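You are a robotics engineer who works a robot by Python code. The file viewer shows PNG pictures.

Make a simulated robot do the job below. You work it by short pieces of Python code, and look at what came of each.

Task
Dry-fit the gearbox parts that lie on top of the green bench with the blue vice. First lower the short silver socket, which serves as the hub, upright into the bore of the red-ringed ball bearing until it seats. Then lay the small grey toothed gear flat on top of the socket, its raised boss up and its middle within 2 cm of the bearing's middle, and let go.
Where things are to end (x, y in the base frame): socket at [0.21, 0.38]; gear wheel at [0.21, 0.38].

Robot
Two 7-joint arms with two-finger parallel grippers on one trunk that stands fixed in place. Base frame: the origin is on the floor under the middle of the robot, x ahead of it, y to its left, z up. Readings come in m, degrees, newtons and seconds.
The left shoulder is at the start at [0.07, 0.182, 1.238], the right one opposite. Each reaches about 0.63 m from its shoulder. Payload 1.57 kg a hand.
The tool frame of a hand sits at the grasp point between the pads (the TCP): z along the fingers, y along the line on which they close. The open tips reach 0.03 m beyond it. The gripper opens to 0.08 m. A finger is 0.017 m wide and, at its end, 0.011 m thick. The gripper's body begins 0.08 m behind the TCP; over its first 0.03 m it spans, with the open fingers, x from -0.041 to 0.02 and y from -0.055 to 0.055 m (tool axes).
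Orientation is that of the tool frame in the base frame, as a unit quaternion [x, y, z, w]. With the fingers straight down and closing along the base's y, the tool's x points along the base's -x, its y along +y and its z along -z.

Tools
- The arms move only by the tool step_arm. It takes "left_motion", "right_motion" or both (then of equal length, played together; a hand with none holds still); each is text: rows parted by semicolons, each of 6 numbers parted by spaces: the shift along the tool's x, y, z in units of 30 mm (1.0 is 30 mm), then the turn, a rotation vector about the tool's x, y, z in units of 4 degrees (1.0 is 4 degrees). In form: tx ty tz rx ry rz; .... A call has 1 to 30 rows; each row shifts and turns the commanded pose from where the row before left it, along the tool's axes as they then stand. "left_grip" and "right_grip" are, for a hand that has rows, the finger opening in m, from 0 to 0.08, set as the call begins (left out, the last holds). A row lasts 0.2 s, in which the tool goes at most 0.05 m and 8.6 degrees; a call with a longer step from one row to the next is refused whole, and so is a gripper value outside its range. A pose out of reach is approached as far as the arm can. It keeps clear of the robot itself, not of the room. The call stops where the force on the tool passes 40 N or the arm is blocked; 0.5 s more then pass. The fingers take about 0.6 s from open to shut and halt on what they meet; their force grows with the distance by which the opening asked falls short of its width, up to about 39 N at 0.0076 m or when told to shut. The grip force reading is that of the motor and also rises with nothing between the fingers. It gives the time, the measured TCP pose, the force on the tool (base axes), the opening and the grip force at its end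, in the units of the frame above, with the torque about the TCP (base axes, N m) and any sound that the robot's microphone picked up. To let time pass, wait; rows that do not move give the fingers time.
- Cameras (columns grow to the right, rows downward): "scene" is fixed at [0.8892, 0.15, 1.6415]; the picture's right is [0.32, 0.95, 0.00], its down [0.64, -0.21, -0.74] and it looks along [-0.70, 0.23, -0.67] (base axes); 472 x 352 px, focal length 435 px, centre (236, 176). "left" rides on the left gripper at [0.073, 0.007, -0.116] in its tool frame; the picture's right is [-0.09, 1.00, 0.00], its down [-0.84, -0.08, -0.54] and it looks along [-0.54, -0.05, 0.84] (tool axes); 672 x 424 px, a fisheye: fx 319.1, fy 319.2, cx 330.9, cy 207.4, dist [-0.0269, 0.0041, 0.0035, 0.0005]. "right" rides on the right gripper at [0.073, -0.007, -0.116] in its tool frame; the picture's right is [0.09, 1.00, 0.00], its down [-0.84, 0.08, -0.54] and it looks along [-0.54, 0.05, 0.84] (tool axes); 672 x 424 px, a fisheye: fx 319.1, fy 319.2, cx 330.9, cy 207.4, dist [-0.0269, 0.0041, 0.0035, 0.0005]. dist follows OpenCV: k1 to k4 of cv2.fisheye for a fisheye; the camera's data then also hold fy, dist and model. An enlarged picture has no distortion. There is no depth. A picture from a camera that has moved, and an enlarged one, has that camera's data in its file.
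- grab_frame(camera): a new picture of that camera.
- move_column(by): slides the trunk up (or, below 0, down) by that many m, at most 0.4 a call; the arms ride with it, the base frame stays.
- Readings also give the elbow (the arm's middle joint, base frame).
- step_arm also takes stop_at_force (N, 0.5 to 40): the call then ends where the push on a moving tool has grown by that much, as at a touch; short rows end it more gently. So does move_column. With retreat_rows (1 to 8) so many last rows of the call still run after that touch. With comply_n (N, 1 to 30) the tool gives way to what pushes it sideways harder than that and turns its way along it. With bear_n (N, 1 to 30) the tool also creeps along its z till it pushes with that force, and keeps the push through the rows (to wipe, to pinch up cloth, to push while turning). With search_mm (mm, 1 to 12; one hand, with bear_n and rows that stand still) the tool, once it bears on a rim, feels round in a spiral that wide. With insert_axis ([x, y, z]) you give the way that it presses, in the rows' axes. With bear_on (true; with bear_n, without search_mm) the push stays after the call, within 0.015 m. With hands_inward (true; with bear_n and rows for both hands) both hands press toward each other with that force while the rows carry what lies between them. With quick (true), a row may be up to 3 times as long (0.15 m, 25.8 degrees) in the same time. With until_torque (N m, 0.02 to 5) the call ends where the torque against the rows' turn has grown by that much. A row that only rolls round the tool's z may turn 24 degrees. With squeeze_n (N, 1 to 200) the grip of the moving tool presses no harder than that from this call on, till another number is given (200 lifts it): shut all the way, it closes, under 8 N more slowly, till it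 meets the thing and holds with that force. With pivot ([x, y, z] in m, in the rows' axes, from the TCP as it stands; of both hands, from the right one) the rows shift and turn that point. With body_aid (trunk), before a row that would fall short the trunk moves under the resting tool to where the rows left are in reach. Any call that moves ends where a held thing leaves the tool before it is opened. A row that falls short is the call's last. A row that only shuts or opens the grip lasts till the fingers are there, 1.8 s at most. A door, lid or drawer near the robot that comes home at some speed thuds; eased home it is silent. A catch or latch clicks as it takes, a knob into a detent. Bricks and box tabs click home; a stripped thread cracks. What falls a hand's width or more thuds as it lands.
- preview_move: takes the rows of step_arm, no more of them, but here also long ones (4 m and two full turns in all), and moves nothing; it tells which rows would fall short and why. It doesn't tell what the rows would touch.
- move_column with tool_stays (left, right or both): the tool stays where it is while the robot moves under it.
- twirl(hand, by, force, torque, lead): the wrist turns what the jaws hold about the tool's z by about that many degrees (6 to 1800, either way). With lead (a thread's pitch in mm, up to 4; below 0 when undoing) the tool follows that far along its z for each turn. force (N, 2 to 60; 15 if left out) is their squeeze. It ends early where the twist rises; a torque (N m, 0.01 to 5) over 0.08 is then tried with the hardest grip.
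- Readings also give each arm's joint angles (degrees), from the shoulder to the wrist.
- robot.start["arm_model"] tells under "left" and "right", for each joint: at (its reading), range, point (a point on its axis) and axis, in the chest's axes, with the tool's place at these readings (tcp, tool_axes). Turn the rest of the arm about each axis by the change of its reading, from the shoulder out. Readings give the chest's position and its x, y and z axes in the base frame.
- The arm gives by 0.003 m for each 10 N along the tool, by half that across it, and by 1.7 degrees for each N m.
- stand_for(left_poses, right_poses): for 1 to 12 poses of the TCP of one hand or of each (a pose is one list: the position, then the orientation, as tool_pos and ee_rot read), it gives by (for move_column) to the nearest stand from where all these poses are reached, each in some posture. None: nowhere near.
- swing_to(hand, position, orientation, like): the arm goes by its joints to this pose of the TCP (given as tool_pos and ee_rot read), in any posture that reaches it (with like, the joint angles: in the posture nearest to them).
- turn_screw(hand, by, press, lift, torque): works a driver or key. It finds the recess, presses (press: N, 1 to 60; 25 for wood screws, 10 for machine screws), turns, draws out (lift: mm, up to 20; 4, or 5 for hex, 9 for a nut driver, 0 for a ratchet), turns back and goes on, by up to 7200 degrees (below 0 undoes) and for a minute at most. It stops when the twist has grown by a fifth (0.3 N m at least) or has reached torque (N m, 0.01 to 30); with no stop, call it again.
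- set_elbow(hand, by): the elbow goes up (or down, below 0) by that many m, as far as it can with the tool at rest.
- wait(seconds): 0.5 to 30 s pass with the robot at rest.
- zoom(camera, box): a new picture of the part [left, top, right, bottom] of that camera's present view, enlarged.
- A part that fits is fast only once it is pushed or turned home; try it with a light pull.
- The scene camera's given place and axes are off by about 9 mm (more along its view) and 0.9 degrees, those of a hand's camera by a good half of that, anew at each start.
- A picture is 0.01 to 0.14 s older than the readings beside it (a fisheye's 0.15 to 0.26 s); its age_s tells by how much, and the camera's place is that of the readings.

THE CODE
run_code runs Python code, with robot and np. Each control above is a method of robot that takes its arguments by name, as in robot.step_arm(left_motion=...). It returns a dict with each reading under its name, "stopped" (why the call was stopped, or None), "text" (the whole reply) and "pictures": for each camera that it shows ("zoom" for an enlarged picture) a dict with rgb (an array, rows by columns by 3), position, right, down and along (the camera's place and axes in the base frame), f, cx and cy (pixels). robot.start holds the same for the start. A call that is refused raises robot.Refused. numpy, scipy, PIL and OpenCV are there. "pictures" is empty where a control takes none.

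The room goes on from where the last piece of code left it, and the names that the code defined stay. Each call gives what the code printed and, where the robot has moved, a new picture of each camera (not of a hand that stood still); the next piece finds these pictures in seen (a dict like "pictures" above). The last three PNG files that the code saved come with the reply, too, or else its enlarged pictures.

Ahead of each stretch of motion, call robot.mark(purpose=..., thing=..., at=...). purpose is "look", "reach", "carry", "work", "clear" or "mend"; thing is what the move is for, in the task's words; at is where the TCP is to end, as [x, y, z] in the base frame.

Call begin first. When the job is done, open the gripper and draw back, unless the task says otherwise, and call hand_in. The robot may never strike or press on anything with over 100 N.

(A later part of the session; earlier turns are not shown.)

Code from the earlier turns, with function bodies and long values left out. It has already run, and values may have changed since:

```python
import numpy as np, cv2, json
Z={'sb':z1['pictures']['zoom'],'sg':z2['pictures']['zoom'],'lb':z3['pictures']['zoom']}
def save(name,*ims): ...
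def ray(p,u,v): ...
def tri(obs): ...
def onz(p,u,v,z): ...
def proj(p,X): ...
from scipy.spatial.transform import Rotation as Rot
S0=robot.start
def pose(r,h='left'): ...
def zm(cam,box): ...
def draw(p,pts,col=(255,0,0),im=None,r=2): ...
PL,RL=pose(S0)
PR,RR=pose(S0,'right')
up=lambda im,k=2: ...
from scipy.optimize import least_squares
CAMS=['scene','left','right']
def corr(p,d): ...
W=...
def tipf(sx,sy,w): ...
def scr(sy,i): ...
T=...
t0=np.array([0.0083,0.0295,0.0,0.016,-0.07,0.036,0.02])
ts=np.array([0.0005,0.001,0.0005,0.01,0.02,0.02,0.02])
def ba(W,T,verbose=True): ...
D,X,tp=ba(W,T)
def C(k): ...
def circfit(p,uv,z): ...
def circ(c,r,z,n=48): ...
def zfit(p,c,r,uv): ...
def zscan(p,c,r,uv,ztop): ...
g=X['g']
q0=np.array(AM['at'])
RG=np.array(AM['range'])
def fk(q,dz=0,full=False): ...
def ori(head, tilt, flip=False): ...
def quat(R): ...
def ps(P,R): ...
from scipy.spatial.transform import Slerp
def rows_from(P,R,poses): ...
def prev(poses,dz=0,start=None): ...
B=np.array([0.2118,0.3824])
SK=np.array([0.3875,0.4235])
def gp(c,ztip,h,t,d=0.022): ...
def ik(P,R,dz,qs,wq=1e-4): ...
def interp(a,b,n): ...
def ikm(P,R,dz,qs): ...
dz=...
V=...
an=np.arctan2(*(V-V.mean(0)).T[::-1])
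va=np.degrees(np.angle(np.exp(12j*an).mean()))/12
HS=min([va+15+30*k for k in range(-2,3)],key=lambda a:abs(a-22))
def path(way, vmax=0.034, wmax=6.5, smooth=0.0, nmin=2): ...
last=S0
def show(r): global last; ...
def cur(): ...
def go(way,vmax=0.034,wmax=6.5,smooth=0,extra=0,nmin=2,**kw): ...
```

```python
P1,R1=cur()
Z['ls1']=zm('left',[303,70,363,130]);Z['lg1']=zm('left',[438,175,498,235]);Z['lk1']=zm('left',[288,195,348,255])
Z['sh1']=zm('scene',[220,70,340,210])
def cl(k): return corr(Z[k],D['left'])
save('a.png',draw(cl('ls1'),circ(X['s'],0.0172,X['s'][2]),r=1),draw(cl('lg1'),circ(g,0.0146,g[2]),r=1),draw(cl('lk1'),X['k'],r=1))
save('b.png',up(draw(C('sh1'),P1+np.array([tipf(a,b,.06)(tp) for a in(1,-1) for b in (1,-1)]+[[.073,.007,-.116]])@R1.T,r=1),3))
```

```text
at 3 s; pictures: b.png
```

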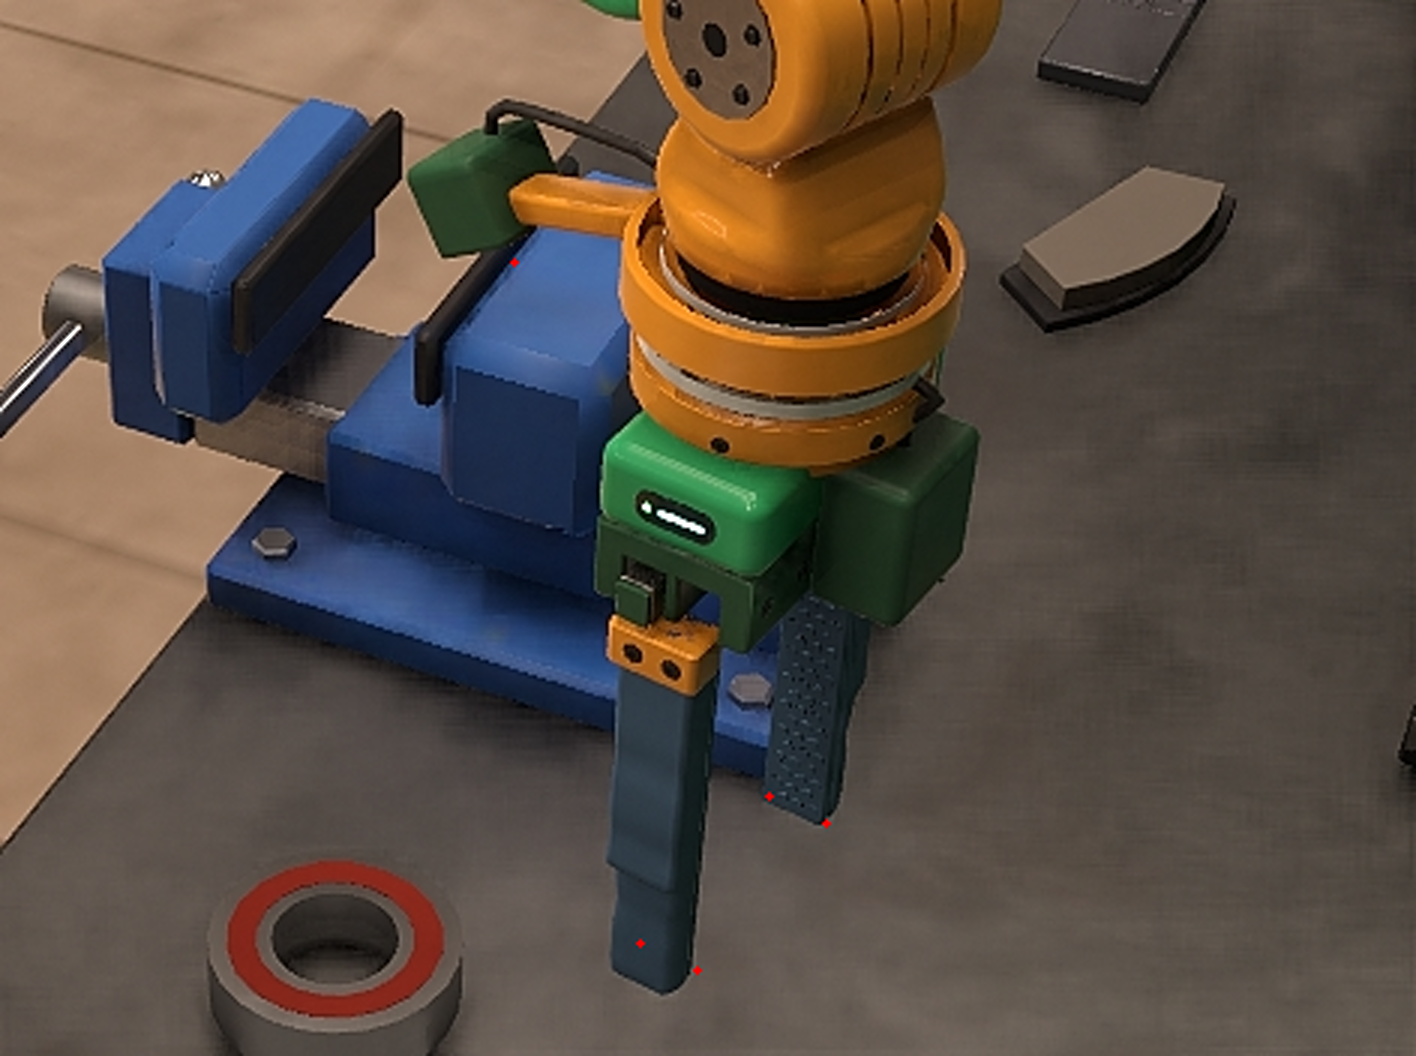

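View /workdir/runs/start0/a.png

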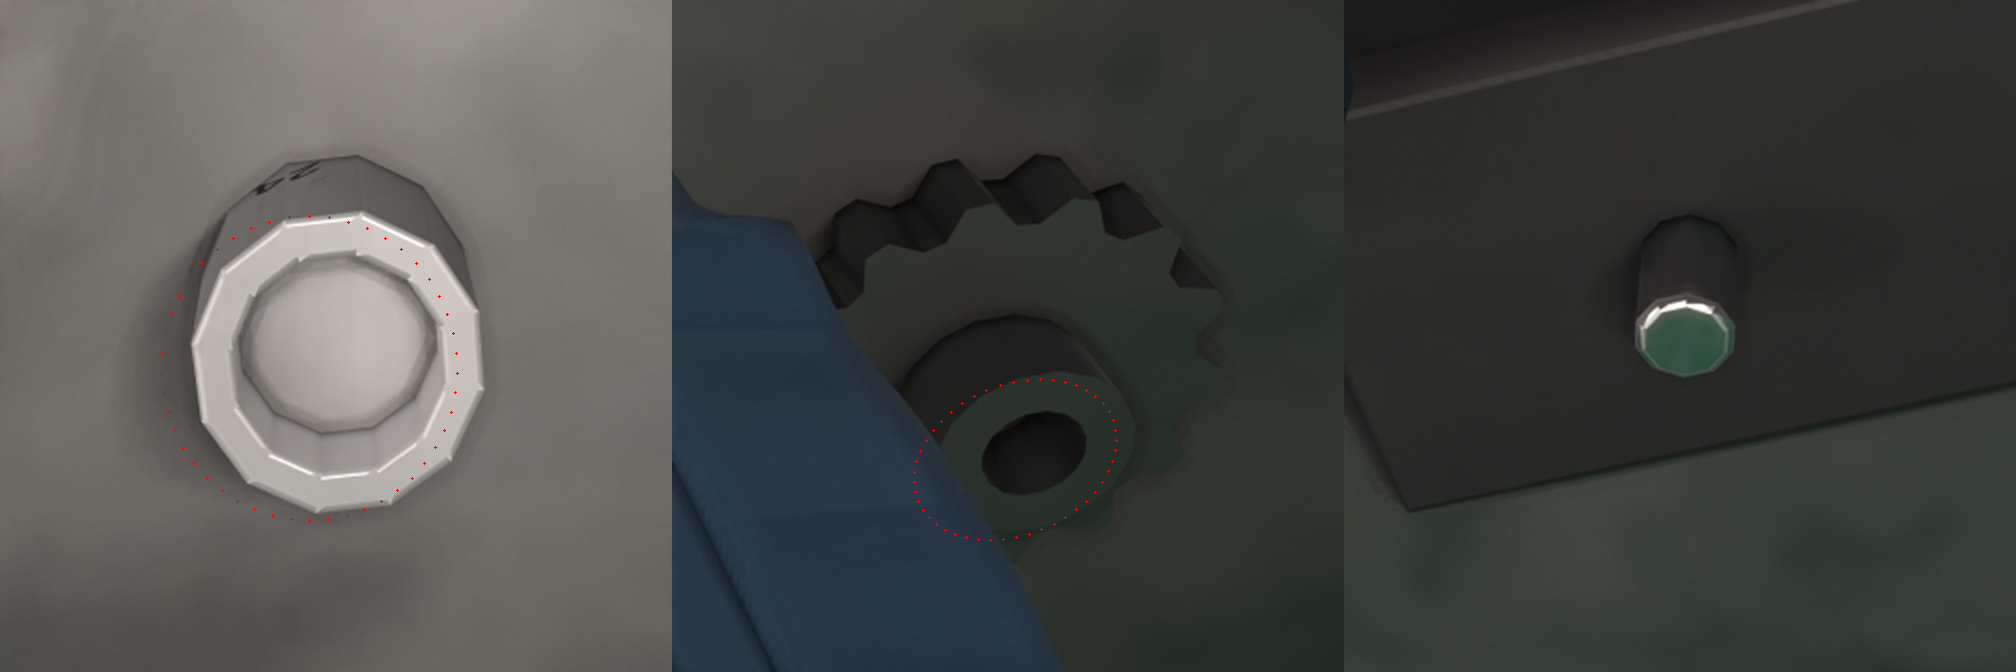

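```python
r2=robot.move_column(by=-0.15);show(r2)
P2,R2=cur()
f2=robot.grab_frame(camera='left')['pictures']['left']
u,v=proj(corr(f2,D['left']),X['s'])[0];print(u,v)
Z['ls2']=zm('left',[u-55,v-55,u+55,v+55])
Z['ss2']=zm('scene',[245,205,315,270])
save('a.png',draw(cl('ls2'),circ(X['s'],0.0172,X['s'][2]),r=1),up(draw(C('ss2'),P2+np.array([tipf(a,b,.06)(tp) for a in(1,-1) for b in (1,-1)])@R2.T,r=1)))
```

```text
t: 5.0
left_tool_pos: [0.3835, 0.4226, 0.9558]
left_ee_rot: [-0.304, 0.953, 0.002, 0.001]
left_wrist_force: [0.4, 0.8, -0.5]
left_torque: [-0.04, -0.07, -0.02]
left_gripper_width: 0.0599
left_grasp_force: 0.1
left_joint angles: [-47.8, 131.2, 20.6, 49.7, 132.1, -83.6, 17.2]
left_elbow: [0.1947, 0.3417, 1.174]
right_tool_pos: [0.2781, 0.0149, 0.9987]
right_ee_rot: [0.001, 1.0, 0.0, -0.001]
right_wrist_force: [0.0, 0.1, 0.3]
right_torque: [0.0, -0.01, -0.01]
right_gripper_width: 0.0801
right_grasp_force: 0.1
right_joint angles: [116.7, 7.5, -86.0, 98.6, -62.7, 92.9, -87.1]
right_elbow: [0.2657, -0.1876, 1.1895]
trunk travel left (down, up): [-0.725, 0.215]
chest position: [0.0031, 0.0023, 1.0887]
chest axes: [[1.0, 0.0, -0.0024], [0.0, 1.0, -0.0019], [0.0024, 0.0019, 1.0]]
332.27020649192303 174.92523803986688
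at 5 s; pictures: scene, right, left, a.png
```

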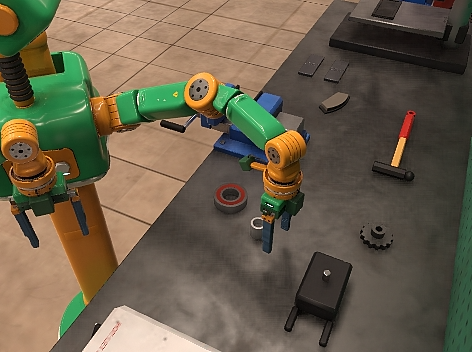

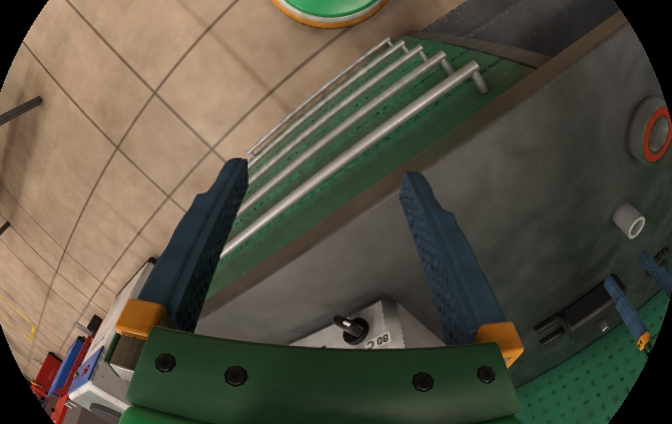

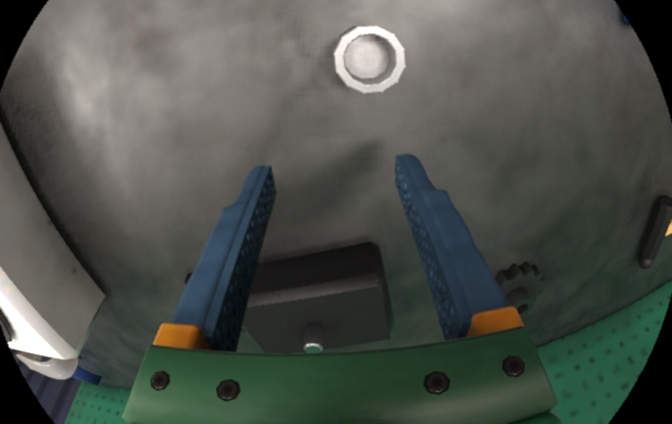

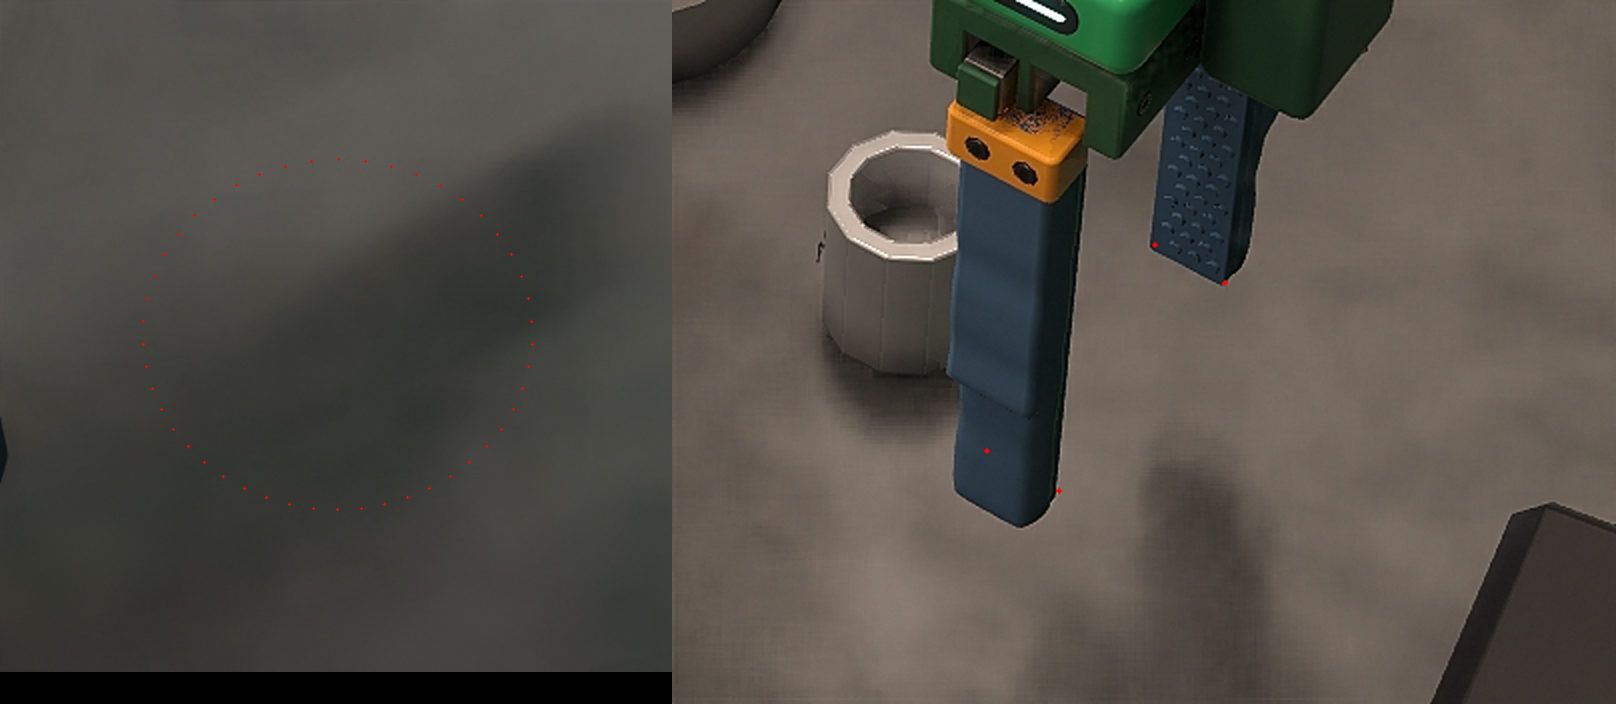

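```python
Z['ls2']=zm('left',[320,10,420,110]);Z['rs2']=zm('right',[598,190,658,250]);Z['rb2_']=zm('right',[612,90,672,170])
Z['sb2']=zm('scene',[200,170,300,270]);Z['sg2']=zm('scene',[340,195,415,270]);Z['lk2']=zm('left',[288,315,338,365])
save('a.png',Z['ls2']['rgb'],Z['rs2']['rgb'])
save('b.png',up(draw(C('sb2'),circ(X['b'],0.0197,X['b'][2]),r=1,col=(0,255,0))),up(draw(C('sg2'),circ(g,0.0146,g[2]),r=1)))
save('c.png',draw(C('rb2_'),circ(X['b'],0.0197,X['b'][2]),r=1,col=(0,255,0)),draw(C('lk2'),X['k']))
```

```text
at 5 s; pictures: a.png, b.png, c.png
```

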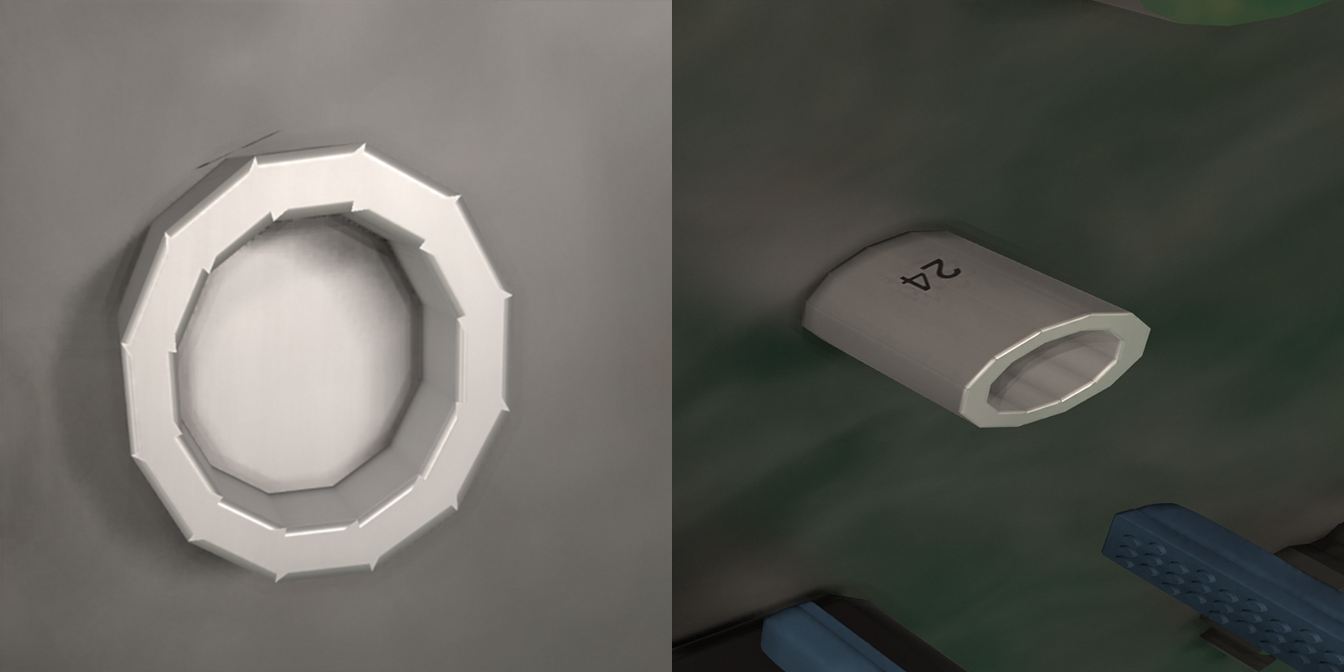

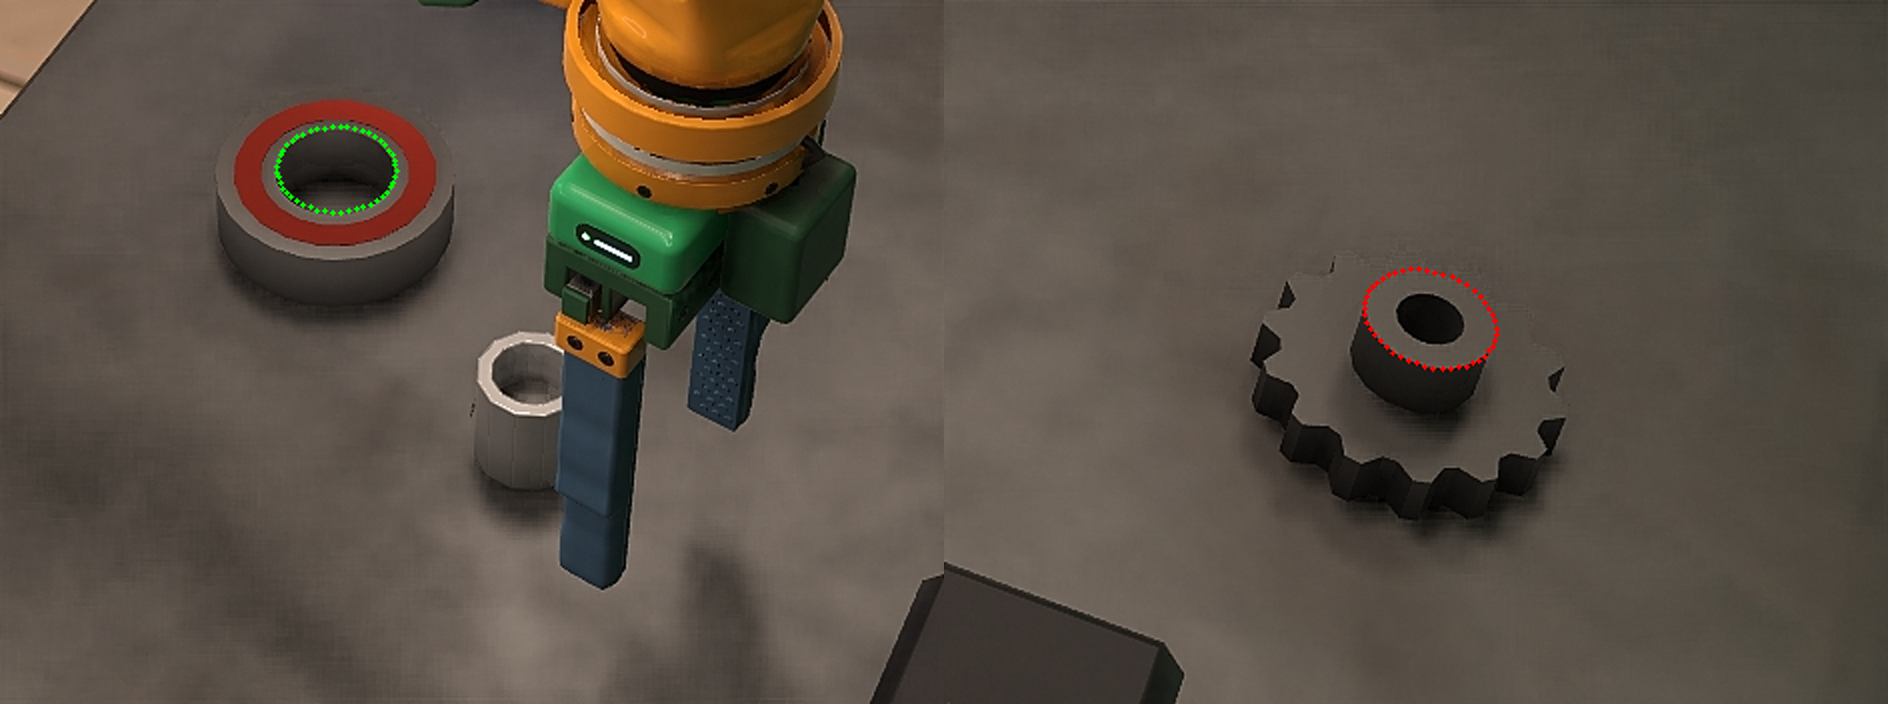

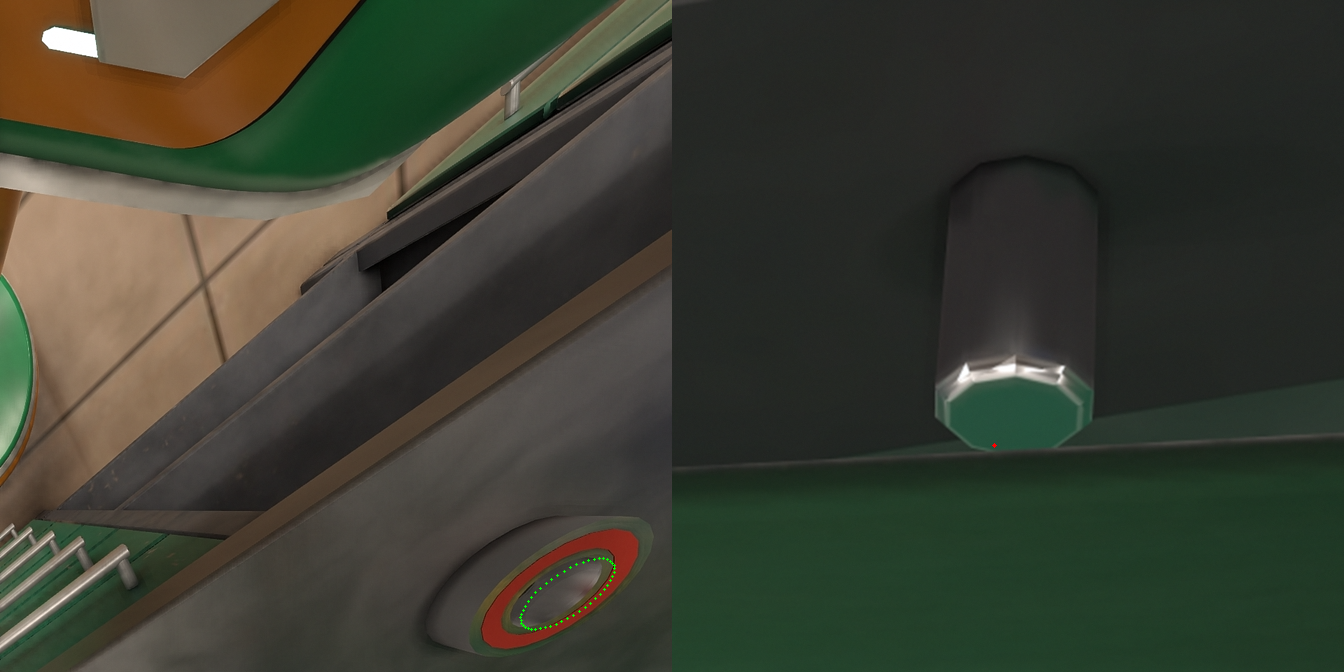

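```python
PR2,RR2=pose(r2,'right')
def campose(p,cam):
    return tuple(np.round(p['position'],4))
POSES={campose(Z['lb'],0):(PL,RL),campose(Z['rb'],0):(PR,RR),campose(Z['ls1'],0):(P1,R1),campose(Z['ls2'],0):(P2,R2),campose(Z['rs2'],0):(PR2,RR2)}
def ba2(W,T,verbose=True):
    names=sorted({w[0] for w in W});keys=list(POSES)
    X0=[tri([(w[2],w[3],w[4]) for w in W if w[0]==n])[0] for n in names]
    n0=25+6*len(keys)
    x0=np.concatenate([np.zeros(18),t0,np.zeros(6*len(keys)),np.ravel(X0)])
    sig=np.concatenate([[.005,.005,.008]+[.009]*3,[.003]*3+[.006]*3,[.003]*3+[.006]*3])
    def kof(P): return [k for k in keys if np.allclose(POSES[k][0],P)][0]
    def res(x):
        Dd={c:x[6*i:6*i+6] for i,c in enumerate(CAMS)};t=x[18:25];E=dict(zip(keys,x[25:n0].reshape(-1,6)));Xx=dict(zip(names,x[n0:].reshape(-1,3)))
        ER={k:Rot.from_rotvec(E[k][3:]).as_matrix() for k in keys}
        r=[x[:18]/sig,(t-t0)/ts,(x[25:n0].reshape(-1,6)/([.0007]*3+[.002]*3)).ravel()]
        for n,c,p,u,v,s in W:
            Y=Xx[n]
            if c!='scene':
                k=campose(p,c);P=POSES[k][0];Y=P+ER[k].T@(Y-P-E[k][:3])
            r.append((proj(corr(p,Dd[c]),Y)[0]-[u,v])/s)
        for f,(P,R),c,p,u,v,s in T:
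            Y=P+R@f(t)
            if c=='scene':
                k=kof(P);Y=P+E[k][:3]+ER[k]@R@f(t)
            r.append((proj(corr(p,Dd[c]),Y)[0]-[u,v])/s)
        return np.concatenate(r)
    s=least_squares(res,x0,x_scale=0.01,loss='soft_l1',f_scale=2,max_nfev=25);x=s.x
    sd=np.sqrt(np.diag(np.linalg.inv(s.jac.T@s.jac)))
    Dd={c:x[6*i:6*i+6] for i,c in enumerate(CAMS)};Xx=dict(zip(names,x[n0:].reshape(-1,3)))
    if verbose:
        for i,c in enumerate(CAMS): print(c,Dd[c][:3]*1000,np.degrees(Dd[c][3:]),'sd',np.round(sd[6*i:6*i+3]*1000,1),np.round(np.degrees(sd[6*i+3:6*i+6]),2))
        print('tool',x[18:25]);print(np.round(x[25:n0].reshape(-1,6)*([1000]*3+[57.3]*3),2))
        for i,n in enumerate(names): print(n,Xx[n],np.round(sd[n0+3*i:n0+3+3*i]*1000,1))
        print(np.round(res(x)[n0:],1))
    return Dd,Xx,x[18:25]
def cen(k,uv,z):
    p=C(k);c,r,e=circfit(p,uv,z);return tuple(proj(p,np.r_[c,z])[0]),r
v2=[(255,160),(363,147),(459,197),(509,296),(507,409),(456,508),(374,568),(278,579),(191,541),(133,457),(124,345),(166,236)]
c2,rr=cen('ls2',v2,0.9176);print(c2,rr)
c1,rr=cen('ls1',[(286,222),(362,212),(433,245),(478,311),(483,389),(451,459),(390,503),(317,512),(249,482),(202,421),(192,345),(221,270)],0.9176);print(c1,rr)
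cb,rr=cen('lb',[(321,219),(380,237),(417,315),(400,395),(357,445),(303,463),(250,447),(207,345),(225,280),(265,235)],0.9045);print(cb,rr)
W[1]=('b','left',Z['lb'],*cb,2)
W+=[('s','left',Z['ls1'],*c1,2),('g','left',Z['lg1'],1034-672,452.5,2),('k','left',Z['lk1'],1686-1344,341,2),('k','left',Z['lk2'],1014-672,415,3),
('s2','left',Z['ls2'],*c2,2),('s2','right',Z['rs2'],1057-672,370,2),('s2','scene',Z['ss2'],(907-672)/2,195/2,1.5),('b','right',Z['rb2_'],563,588,2)]
T+=[(tipf(-1,1,.06),(P1,R1),'scene',Z['sh1'],824/3,824/3,1),(tipf(1,1,.06),(P1,R1),'scene',Z['sh1'],765/3,799/3,1),
(tipf(-1,1,.06),(P2,R2),'scene',Z['ss2'],(1223-672)/2,285/2,1.5),(tipf(1,1,.06),(P2,R2),'scene',Z['ss2'],(1151-672)/2,247/2,1.5)]
D,X,tp=ba2(W,T)
```

```text
(np.float64(316.95393775344616), np.float64(377.59360234627775)) 0.016774444440206794
(np.float64(338.41756722752586), np.float64(366.61645012400265)) 0.017102486708889253
(np.float64(311.3803116786776), np.float64(344.8777208524193)) 0.019687549094558922
scene [6.6316 6.5977 5.4229] [-0.2928  0.2481  0.0426] sd [3.9 3.9 4.8] [0.25 0.25 0.15]
left [-0.6897 -0.1622  2.5276] [ 0.0952 -0.2287 -0.1277] sd [0.3 1.  1.6] [0.2  0.11 0.1 ]
right [ 0.3687 -2.6313 -5.3694] [-0.1666  0.4906  0.2416] sd [0.3 1.  1.6] [0.2  0.11 0.09]
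tool [ 0.008   0.0271  0.0009  0.0131 -0.089   0.0377  0.0207]
[[-4.36 -4.6   2.84 -0.03  0.02 -0.02]
 [ 0.41 -2.63  1.35  0.11 -0.01  0.05]
 [-1.96 -5.47  0.97 -0.06  0.02  0.01]
 [-3.37 -5.24  5.15  0.   -0.02  0.04]
 [ 0.18  1.25  3.07  0.11 -0.01  0.01]]
b [0.2075 0.3768 0.9146] [1.3 2.3 2.5]
g [0.4134 0.6351 0.9237] [1.4 3.7 2.8]
k [0.4965 0.4682 0.9529] [1.5 2.7 2.4]
s [0.3824 0.4193 0.9252] [1.1 2.4 2.4]
s2 [0.3221 0.4031 0.9244] [1.2 2.4 2.4]
v1 [0.0316 0.3978 0.9339] [4.6 8.  6.8]
v2 [0.1486 0.5273 0.9267] [2.5 6.8 4.6]
[  1.7  -1.4  -0.1  -0.7   0.6   0.4  -1.   -1.4   3.9   0.3   0.9  -1.3
  -8.9  -2.   -1.5   3.5   1.1  -0.1  -2.8  -0.2   1.2  -0.9  -0.1  -1.9
 -20.2  -1.8   0.8   3.2 -18.8  -1.1  -0.    1.6  -1.5  -0.5   0.7  -0.6
  -0.2   1.   -0.5  -0.7   1.3  -5.8   1.2  -1.3   4.1   2.1   0.1   2.9
  -2.6  -1.3  -2.5  -2.4  -1.   -1.1  -0.4   1.1   3.6   1.7   2.3   1.1
   2.    2.    2.7   0.3   0.4   0.8   1.1   2.1   0.7   0.3   6.3  -0.6
   6.6  -1.1   5.7   0.2   1.5  -0.6   1.   -0.3  -0.    1.   -0.    1.6
  -2.1  -1.3  -1.3  -0.7  -0.1  -0.1  -0.    0.2  -0.7   4.4   0.2   4.
   0.1   0.8   0.3   1. ]
at 5 s; pictures: none, as the robot has not moved
```

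```python
_ls=least_squares
def least_squares(f,x0,**k):
    if k.get('max_nfev')==25: return _ls(f,x0,x_scale=0.01,method='lm')
    return _ls(f,x0,**k)
D,X,tp=ba2(W,T)
```

```text
scene [3.934  6.7101 7.5326] [-0.6382  0.8434  0.4694] sd [2.7 2.5 1.7] [0.17 0.17 0.1 ]
left [-1.3326 -0.4923  3.1026] [ 0.4274 -0.1459 -0.0542] sd [0.2 0.6 0.9] [0.15 0.08 0.08]
right [ 1.13   -3.0798 -4.158 ] [-0.0467  0.4038  0.3558] sd [0.2 0.7 1. ] [0.16 0.07 0.07]
tool [ 0.0081  0.0292  0.0011  0.0197 -0.0909  0.0336  0.0184]
[[-1.45  0.71 -0.13 -0.02  0.14 -0.04]
 [ 0.16 -0.5  -0.44 -0.08  0.05 -0.01]
 [ 0.77 -0.46  0.1  -0.02 -0.05 -0.04]
 [-0.09 -0.27  0.14 -0.01 -0.05  0.12]
 [ 0.54  0.47  0.47  0.11 -0.08 -0.05]]
b [0.2085 0.3832 0.9054] [0.6 0.6 1.3]
g [0.419  0.6488 0.9104] [0.8 1.1 1.4]
k [0.5012 0.4739 0.945 ] [0.7 0.6 1.2]
s [0.3855 0.4247 0.9163] [0.6 0.6 1.2]
s2 [0.3257 0.4075 0.918 ] [0.6 0.6 1.3]
v1 [0.018  0.4253 0.906 ] [1.6 1.4 2.2]
v2 [0.1452 0.5526 0.9057] [1.6 1.5 2.1]
[-0.1 -1.9  0.2 -1.  -0.6  1.1 -0.9 -0.8  2.1 -0.4 -0.7 -0.6  0.1 -0.1
 -0.7 -0.4  0.5 -0.2  0.1  0.5 -0.7  0.6 -0.  -0.2 -0.1  0.5  0.4  0.
 -0.1  0.3  0.4  0.  -0.6  0.3  0.1  0.4  0.  -0.6  0.6  0.4 -0.6 -0.6
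  0.9 -0.1  2.4  1.6 -1.4  2.1  0.2  0.1  0.2 -0.7  0.  -0.1  0.4  2.
  0.6  0.4 -0.3  0.4 -0.6 -0.2  0.3 -1.2 -0.3  0.5  0.4  0.5 -0.1 -1.1
 -0.2  0.2 -0.1 -0.5  0.4  0.2 -0.   0.2  0.1 -0.1 -0.1 -0.1 -0.1 -0.
 -0.1 -0.4 -0.1 -0.   0.1  0.2  0.   0.3 -0.4  0.3  0.1 -0.  -0.6 -0.4
 -0.7 -0.1]
at 5 s; pictures: none, as the robot has not moved
```

```python
c,rr,e=circfit(C('ls2'),v2,0.9172);print(c,rr)
V=np.array([onz(C('ls2'),u,v,0.9172)[:2] for u,v in v2]);an=np.arctan2(*(V-V.mean(0)).T[::-1]);va=np.degrees(np.angle(np.exp(12j*an).mean()))/12;print('vertex',va,'flats at',va+45)
HS=va+45
SK2=c
robot.mark(purpose='reach',thing='short silver socket',at=[float(c[0]),float(c[1]),0.937])
r3=go([(np.r_[c,0.956],ori(HS,0)),(np.r_[c,0.9368],ori(HS,0))],vmax=0.022,smooth=0.6)
P3,R3=cur()
Z['ls3']=zm('left',[255,105,415,265]);Z['ss3']=zm('scene',[222,190,292,255]);Z['rs3']=zm('right',[590,180,660,250])
tt=P3+np.array([tipf(a,b,.06)(tp) for a in(1,-1) for b in (1,-1)])@R3.T
save('a.png',draw(C('ls3'),circ(P3,0.017,0.9172),r=1),Z['rs3']['rgb']);save('b.png',up(draw(C('ss3'),tt,r=1)))
```

```text
[0.3258 0.4081] 0.017097413454008933
vertex -8.308917688072524 flats at 36.691082311927474
t: 6.6
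left_tool_pos: [0.326, 0.4085, 0.9349]
left_ee_rot: [-0.313, 0.95, -0.001, 0.002]
left_wrist_force: [0.4, 1.7, -0.5]
left_torque: [0.01, 0.0, 0.0]
left_gripper_width: 0.0599
left_grasp_force: 0.0
left_joint angles: [-19.8, 117.0, 6.1, 83.7, 117.3, -78.2, 33.5]
left_elbow: [0.1229, 0.3765, 1.1771]
right_tool_pos: [0.2782, 0.0146, 0.9984]
right_ee_rot: [0.001, 1.0, 0.0, -0.001]
right_wrist_force: [0.4, 0.4, 0.0]
right_torque: [-0.03, -0.05, -0.03]
right_gripper_width: 0.0801
right_grasp_force: 0.1
right_joint angles: [116.6, 7.6, -86.0, 98.7, -62.8, 92.9, -87.2]
right_elbow: [0.2619, -0.1876, 1.1912]
left joints allow a turn about the tool's z of: [210.0, -160.0]
trunk travel left (down, up): [-0.725, 0.215]
chest position: [0.0029, 0.0025, 1.0887]
chest axes: [[1.0, 0.0, -0.0022], [0.0, 1.0, -0.0021], [0.0022, 0.0021, 1.0]]
rows 6 err mm [ 0.2  0.4 -1.9] deg [-0.04 -0.25 -0.22]
at 7 s; pictures: scene, left, a.png, b.png
```

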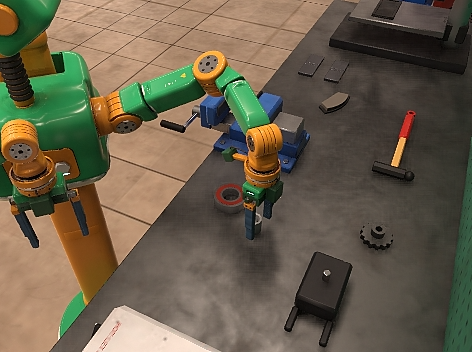

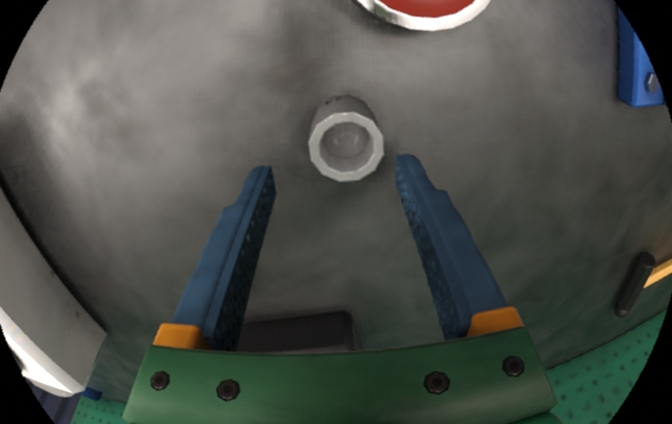

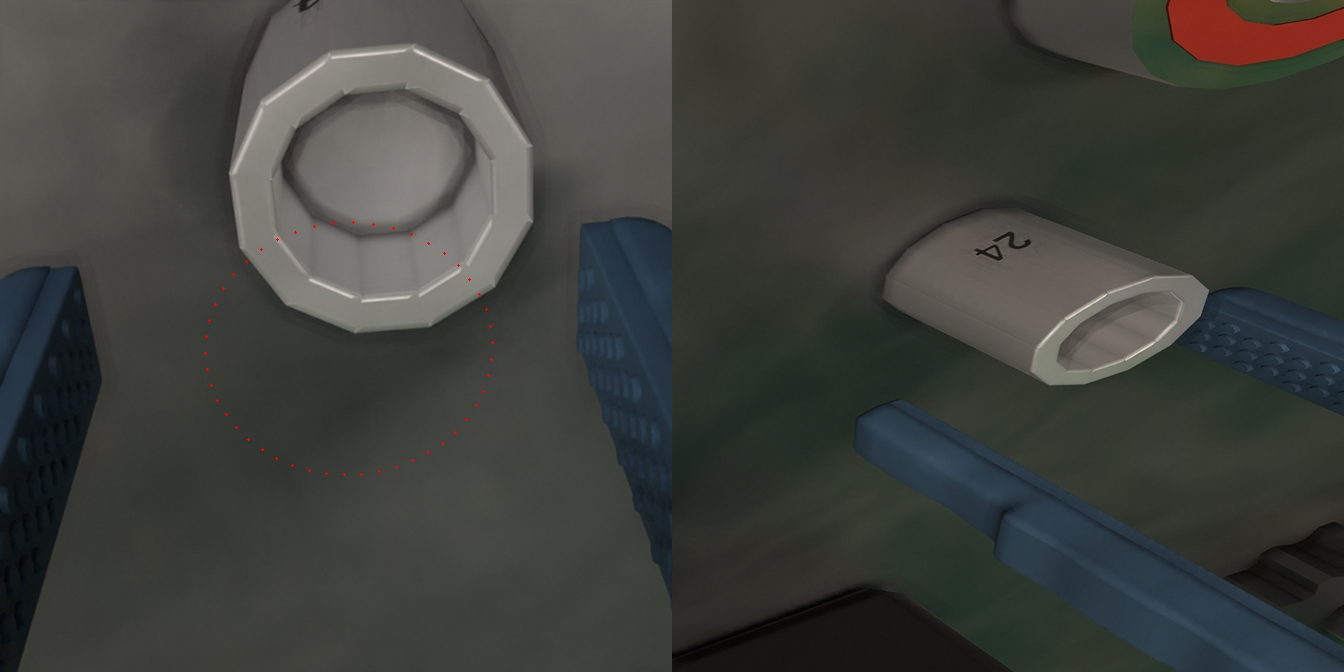

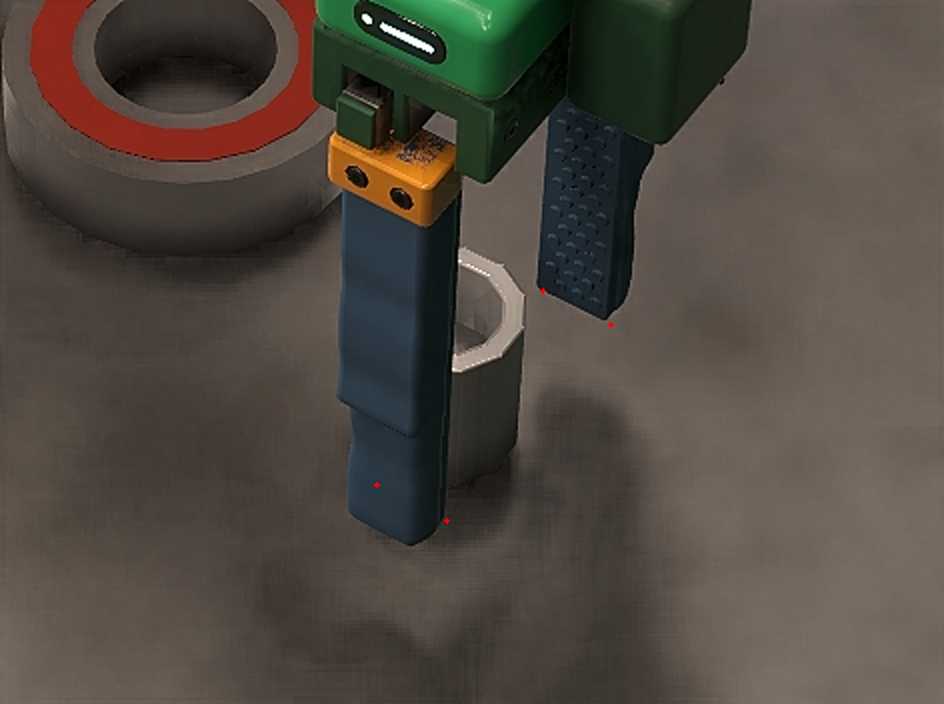

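```python
v3=[(330,53),(414,44),(490,79),(533,145),(533,222),(495,288),(431,326),(356,333),(287,305),(241,247),(230,174),(262,102)]
c3,rr,e=circfit(C('ls3'),v3,0.9172);print(c3,rr,e,'moved',c3-SK2,'in tool',R3.T@(np.r_[c3,0.9172]-P3))
r4=robot.wait(seconds=1.0);show(r4)
Z['ls4']=zm('left',[255,105,415,265])
print(np.abs(Z['ls4']['rgb'].astype(int)-Z['ls3']['rgb']).mean())
save('a.png',Z['ls3']['rgb'],Z['ls4']['rgb'])
```

```text
[0.3071 0.4013] 0.01699633191373072 [-0.03  0.02  0.02  0.02 -0.06  0.05 -0.06  0.02  0.03 -0.04  0.05 -0.04] moved [-0.0186 -0.0068] in tool [0.0195 0.0055 0.0176]
t: 7.6
left_tool_pos: [0.3261, 0.4084, 0.9353]
left_ee_rot: [-0.313, 0.95, -0.001, 0.002]
left_wrist_force: [0.7, -0.4, 0.5]
left_mean force: [-0.13, 0.17, -0.12]
left_torque: [-0.02, 0.0, 0.01]
left_gripper_width: 0.0599
left_grasp_force: 0.1
left_joint angles: [-19.8, 117.0, 6.1, 83.6, 117.4, -78.3, 33.4]
left_elbow: [0.1229, 0.3765, 1.1771]
right_tool_pos: [0.2782, 0.0146, 0.9984]
right_ee_rot: [0.001, 1.0, 0.0, -0.001]
right_wrist_force: [-0.2, -0.2, 0.0]
right_mean force: [0.18, -0.09, 0.14]
right_torque: [0.01, 0.01, -0.02]
right_gripper_width: 0.0801
right_grasp_force: 0.1
right_joint angles: [116.6, 7.6, -86.0, 98.7, -62.8, 92.9, -87.2]
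right_elbow: [0.2619, -0.1876, 1.1912]
trunk travel left (down, up): [-0.725, 0.215]
chest position: [0.0028, 0.0024, 1.0887]
chest axes: [[1.0, 0.0, -0.0021], [0.0, 1.0, -0.002], [0.0021, 0.002, 1.0]]
5.100692968159486
at 8 s; pictures: scene, a.png
```

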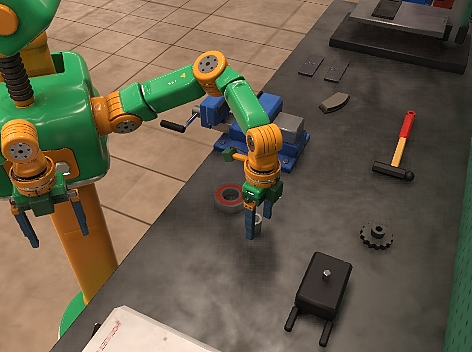

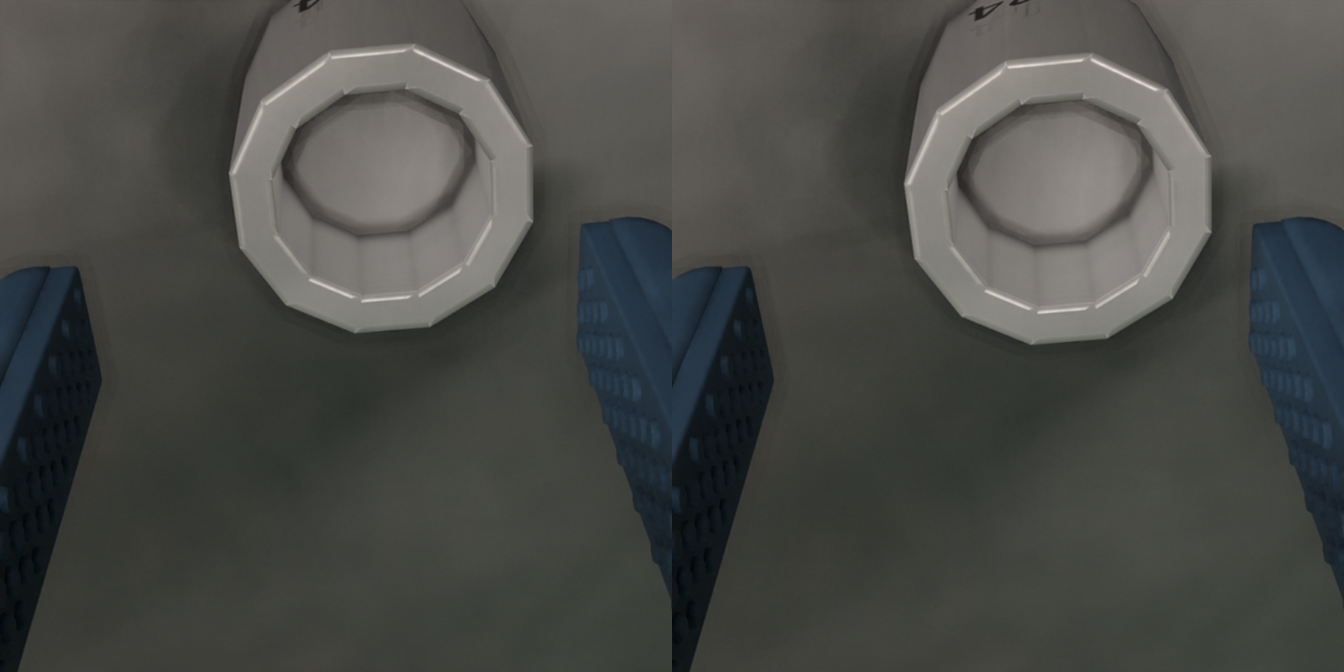

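```python
P4,R4=cur()
v4=[(u-672,v) for u,v in [(1006,62),(1091,54),(1168,88),(1211,155),(1212,232),(1174,299),(1109,338),(1032,345),(962,317),(915,259),(905,184),(937,111)]]
for z in (0.916,0.9172,0.9185):
    c4,rr,e=circfit(C('ls4'),v4,z);print(z,c4,rr,'in tool',R4.T@(np.r_[c4,z]-P4))
c4,rr,e=circfit(C('ls4'),v4,0.9172)
print(tri([(C('ls4'),*proj(C('ls4'),np.r_[c4,0.9172])[0]),(C('rs3'),1121-672,330)]))
robot.mark(purpose='reach',thing='short silver socket',at=[float(c4[0]),float(c4[1]),0.936])
r5=go([(np.r_[c4,0.936],ori(HS,0))],vmax=0.02,extra=1)
P5,R5=cur()
Z['ls5']=zm('left',[255,105,415,265]);Z['rs5']=zm('right',[590,180,660,250])
save('a.png',draw(C('ls5'),circ(P5,0.017,0.9172),r=1),Z['rs5']['rgb'])
```

```text
0.916 [0.3086 0.4028] 0.0175436434913565 in tool [0.0175 0.006  0.0192]
0.9172 [0.3082 0.4025] 0.01738491599792267 in tool [0.018  0.0059 0.018 ]
0.9185 [0.3077 0.4021] 0.017212961213370445 in tool [0.0185 0.0059 0.0167]
(array([0.3069, 0.4026, 0.9167]), [array([ 1.3, -0.2,  0.4]), array([-1.3,  0.2, -0.4])])
t: 8.5
left_tool_pos: [0.3093, 0.4019, 0.9373]
left_ee_rot: [-0.316, 0.949, -0.003, -0.003]
left_wrist_force: [-0.2, 0.3, 1.1]
left_torque: [0.02, -0.02, 0.01]
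left_gripper_width: 0.0599
left_grasp_force: 0.1
left_joint angles: [-9.9, 114.4, 0.1, 90.1, 114.6, -80.2, 37.0]
left_elbow: [0.1073, 0.3798, 1.1738]
right_tool_pos: [0.2781, 0.0146, 0.9983]
right_ee_rot: [0.001, 1.0, 0.0, -0.001]
right_wrist_force: [-0.3, -0.3, 0.2]
right_torque: [-0.02, 0.01, 0.01]
right_gripper_width: 0.0801
right_grasp_force: 0.0
right_joint angles: [116.6, 7.6, -86.1, 98.6, -62.8, 92.9, -87.3]
right_elbow: [0.268, -0.1907, 1.1895]
left joints allow a turn about the tool's z of: [210.0, -160.0]
trunk travel left (down, up): [-0.725, 0.215]
chest position: [0.0026, 0.0024, 1.0887]
chest axes: [[1.0, 0.0, -0.0019], [0.0, 1.0, -0.0021], [0.0019, 0.0021, 1.0]]
rows 3 err mm [ 1.1 -0.6  1.3] deg [-0.43  0.22  0.14]
at 9 s; pictures: scene, left, a.png
```

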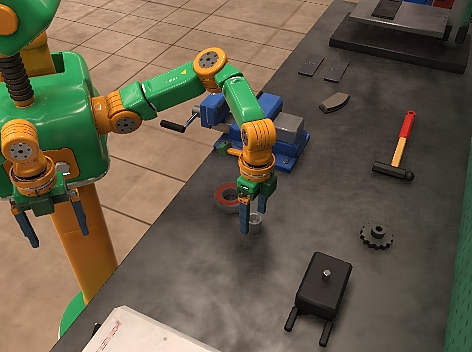

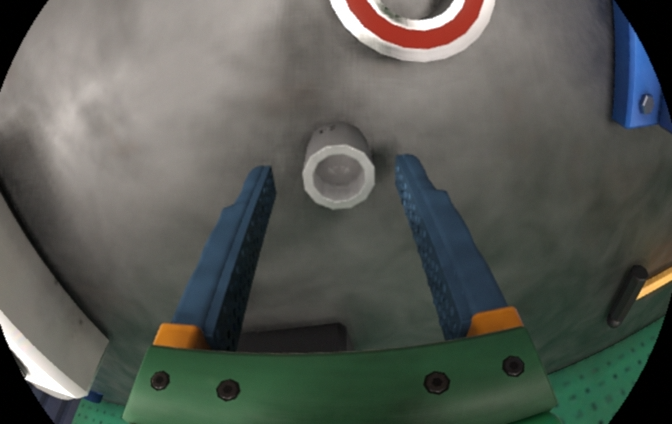

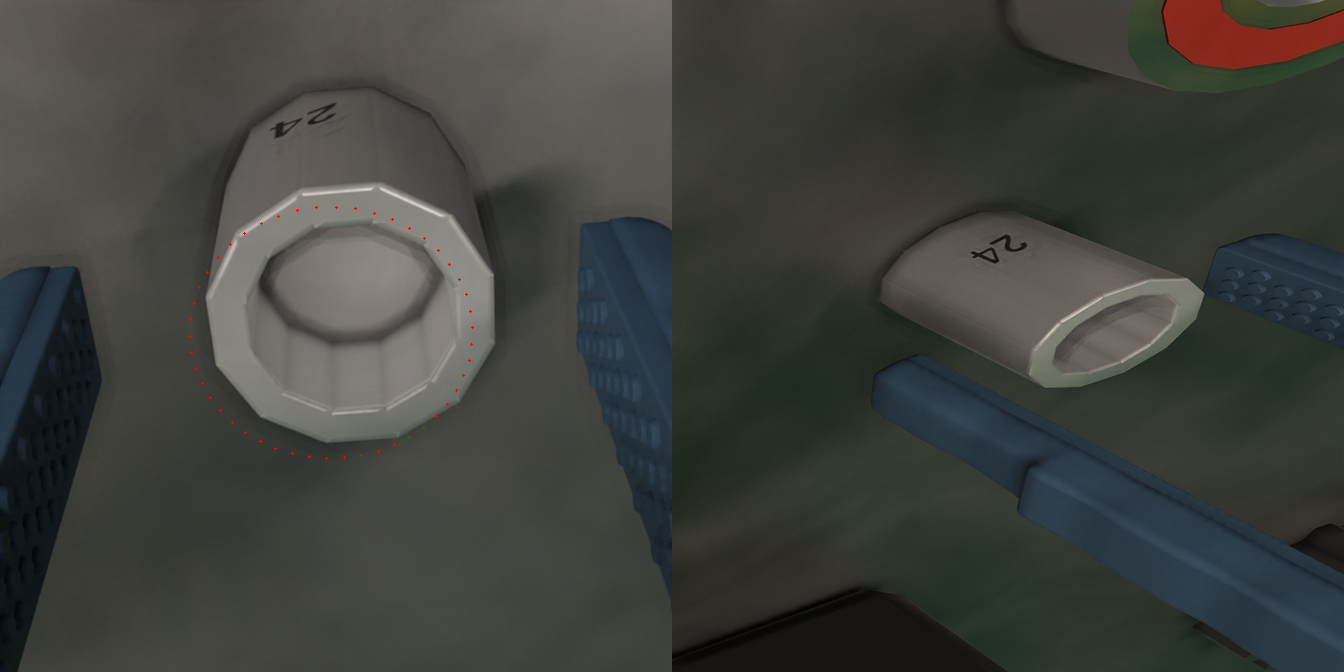

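```python
v5=[(301,188),(380,183),(451,214),(493,274),(495,343),(461,400),(398,436),(328,442),(262,416),(218,365),(206,297),(238,232)]
c5,rr,e=circfit(C('ls5'),v5,0.9172);print(c5,rr,'in tool',R5.T@(np.r_[c5,0.9172]-P5))
tgt=(np.r_[c5,P5[2]-0.0005],ori(HS,0))
rows=rows_from(P5,R5,[tgt])+'; 0 0 0 0 0 0'*5
r6=robot.step_arm(left_motion=rows,left_grip=0.0,squeeze_n=30);show(r6)
P6,R6=cur()
Z['ls6']=zm('left',[255,105,415,265]);Z['rs6']=zm('right',[590,180,660,250]);Z['lb6']=zm('left',[320,0,510,80])
save('a.png',draw(C('ls6'),circ(P6,0.017,0.9172),r=1),Z['rs6']['rgb'])
```

```text
[0.3057 0.4027] 0.01747994207108475 in tool [0.0023 0.0029 0.0201]
t: 9.9
left_tool_pos: [0.3053, 0.4048, 0.9359]
left_ee_rot: [-0.313, 0.95, 0.002, -0.002]
left_wrist_force: [0.3, -0.5, -0.3]
left_mean force: [-0.2, -0.1, 0.01]
left_torque: [0.02, 0.03, 0.05]
left_gripper_width: 0.0332
left_grasp_force: 26.4
left_joint angles: [-7.7, 113.9, -1.6, 91.1, 113.6, -80.6, 36.9]
left_elbow: [0.1017, 0.3809, 1.1691]
right_tool_pos: [0.2782, 0.0145, 0.9983]
right_ee_rot: [0.001, 1.0, 0.0, -0.001]
right_wrist_force: [-1.1, 0.4, -0.5]
right_mean force: [0.23, 0.14, -0.15]
right_torque: [0.01, 0.01, 0.01]
right_gripper_width: 0.0801
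right_grasp_force: 0.0
right_joint angles: [116.6, 7.6, -86.0, 98.7, -62.8, 92.9, -87.2]
right_elbow: [0.2626, -0.1911, 1.1899]
left joints allow a turn about the tool's z of: [210.0, -160.0]
trunk travel left (down, up): [-0.725, 0.215]
chest position: [0.0028, 0.0026, 1.0887]
chest axes: [[1.0, 0.0, -0.0022], [0.0, 1.0, -0.0022], [0.0022, 0.0022, 1.0]]
at 10 s; pictures: scene, left, a.png
```

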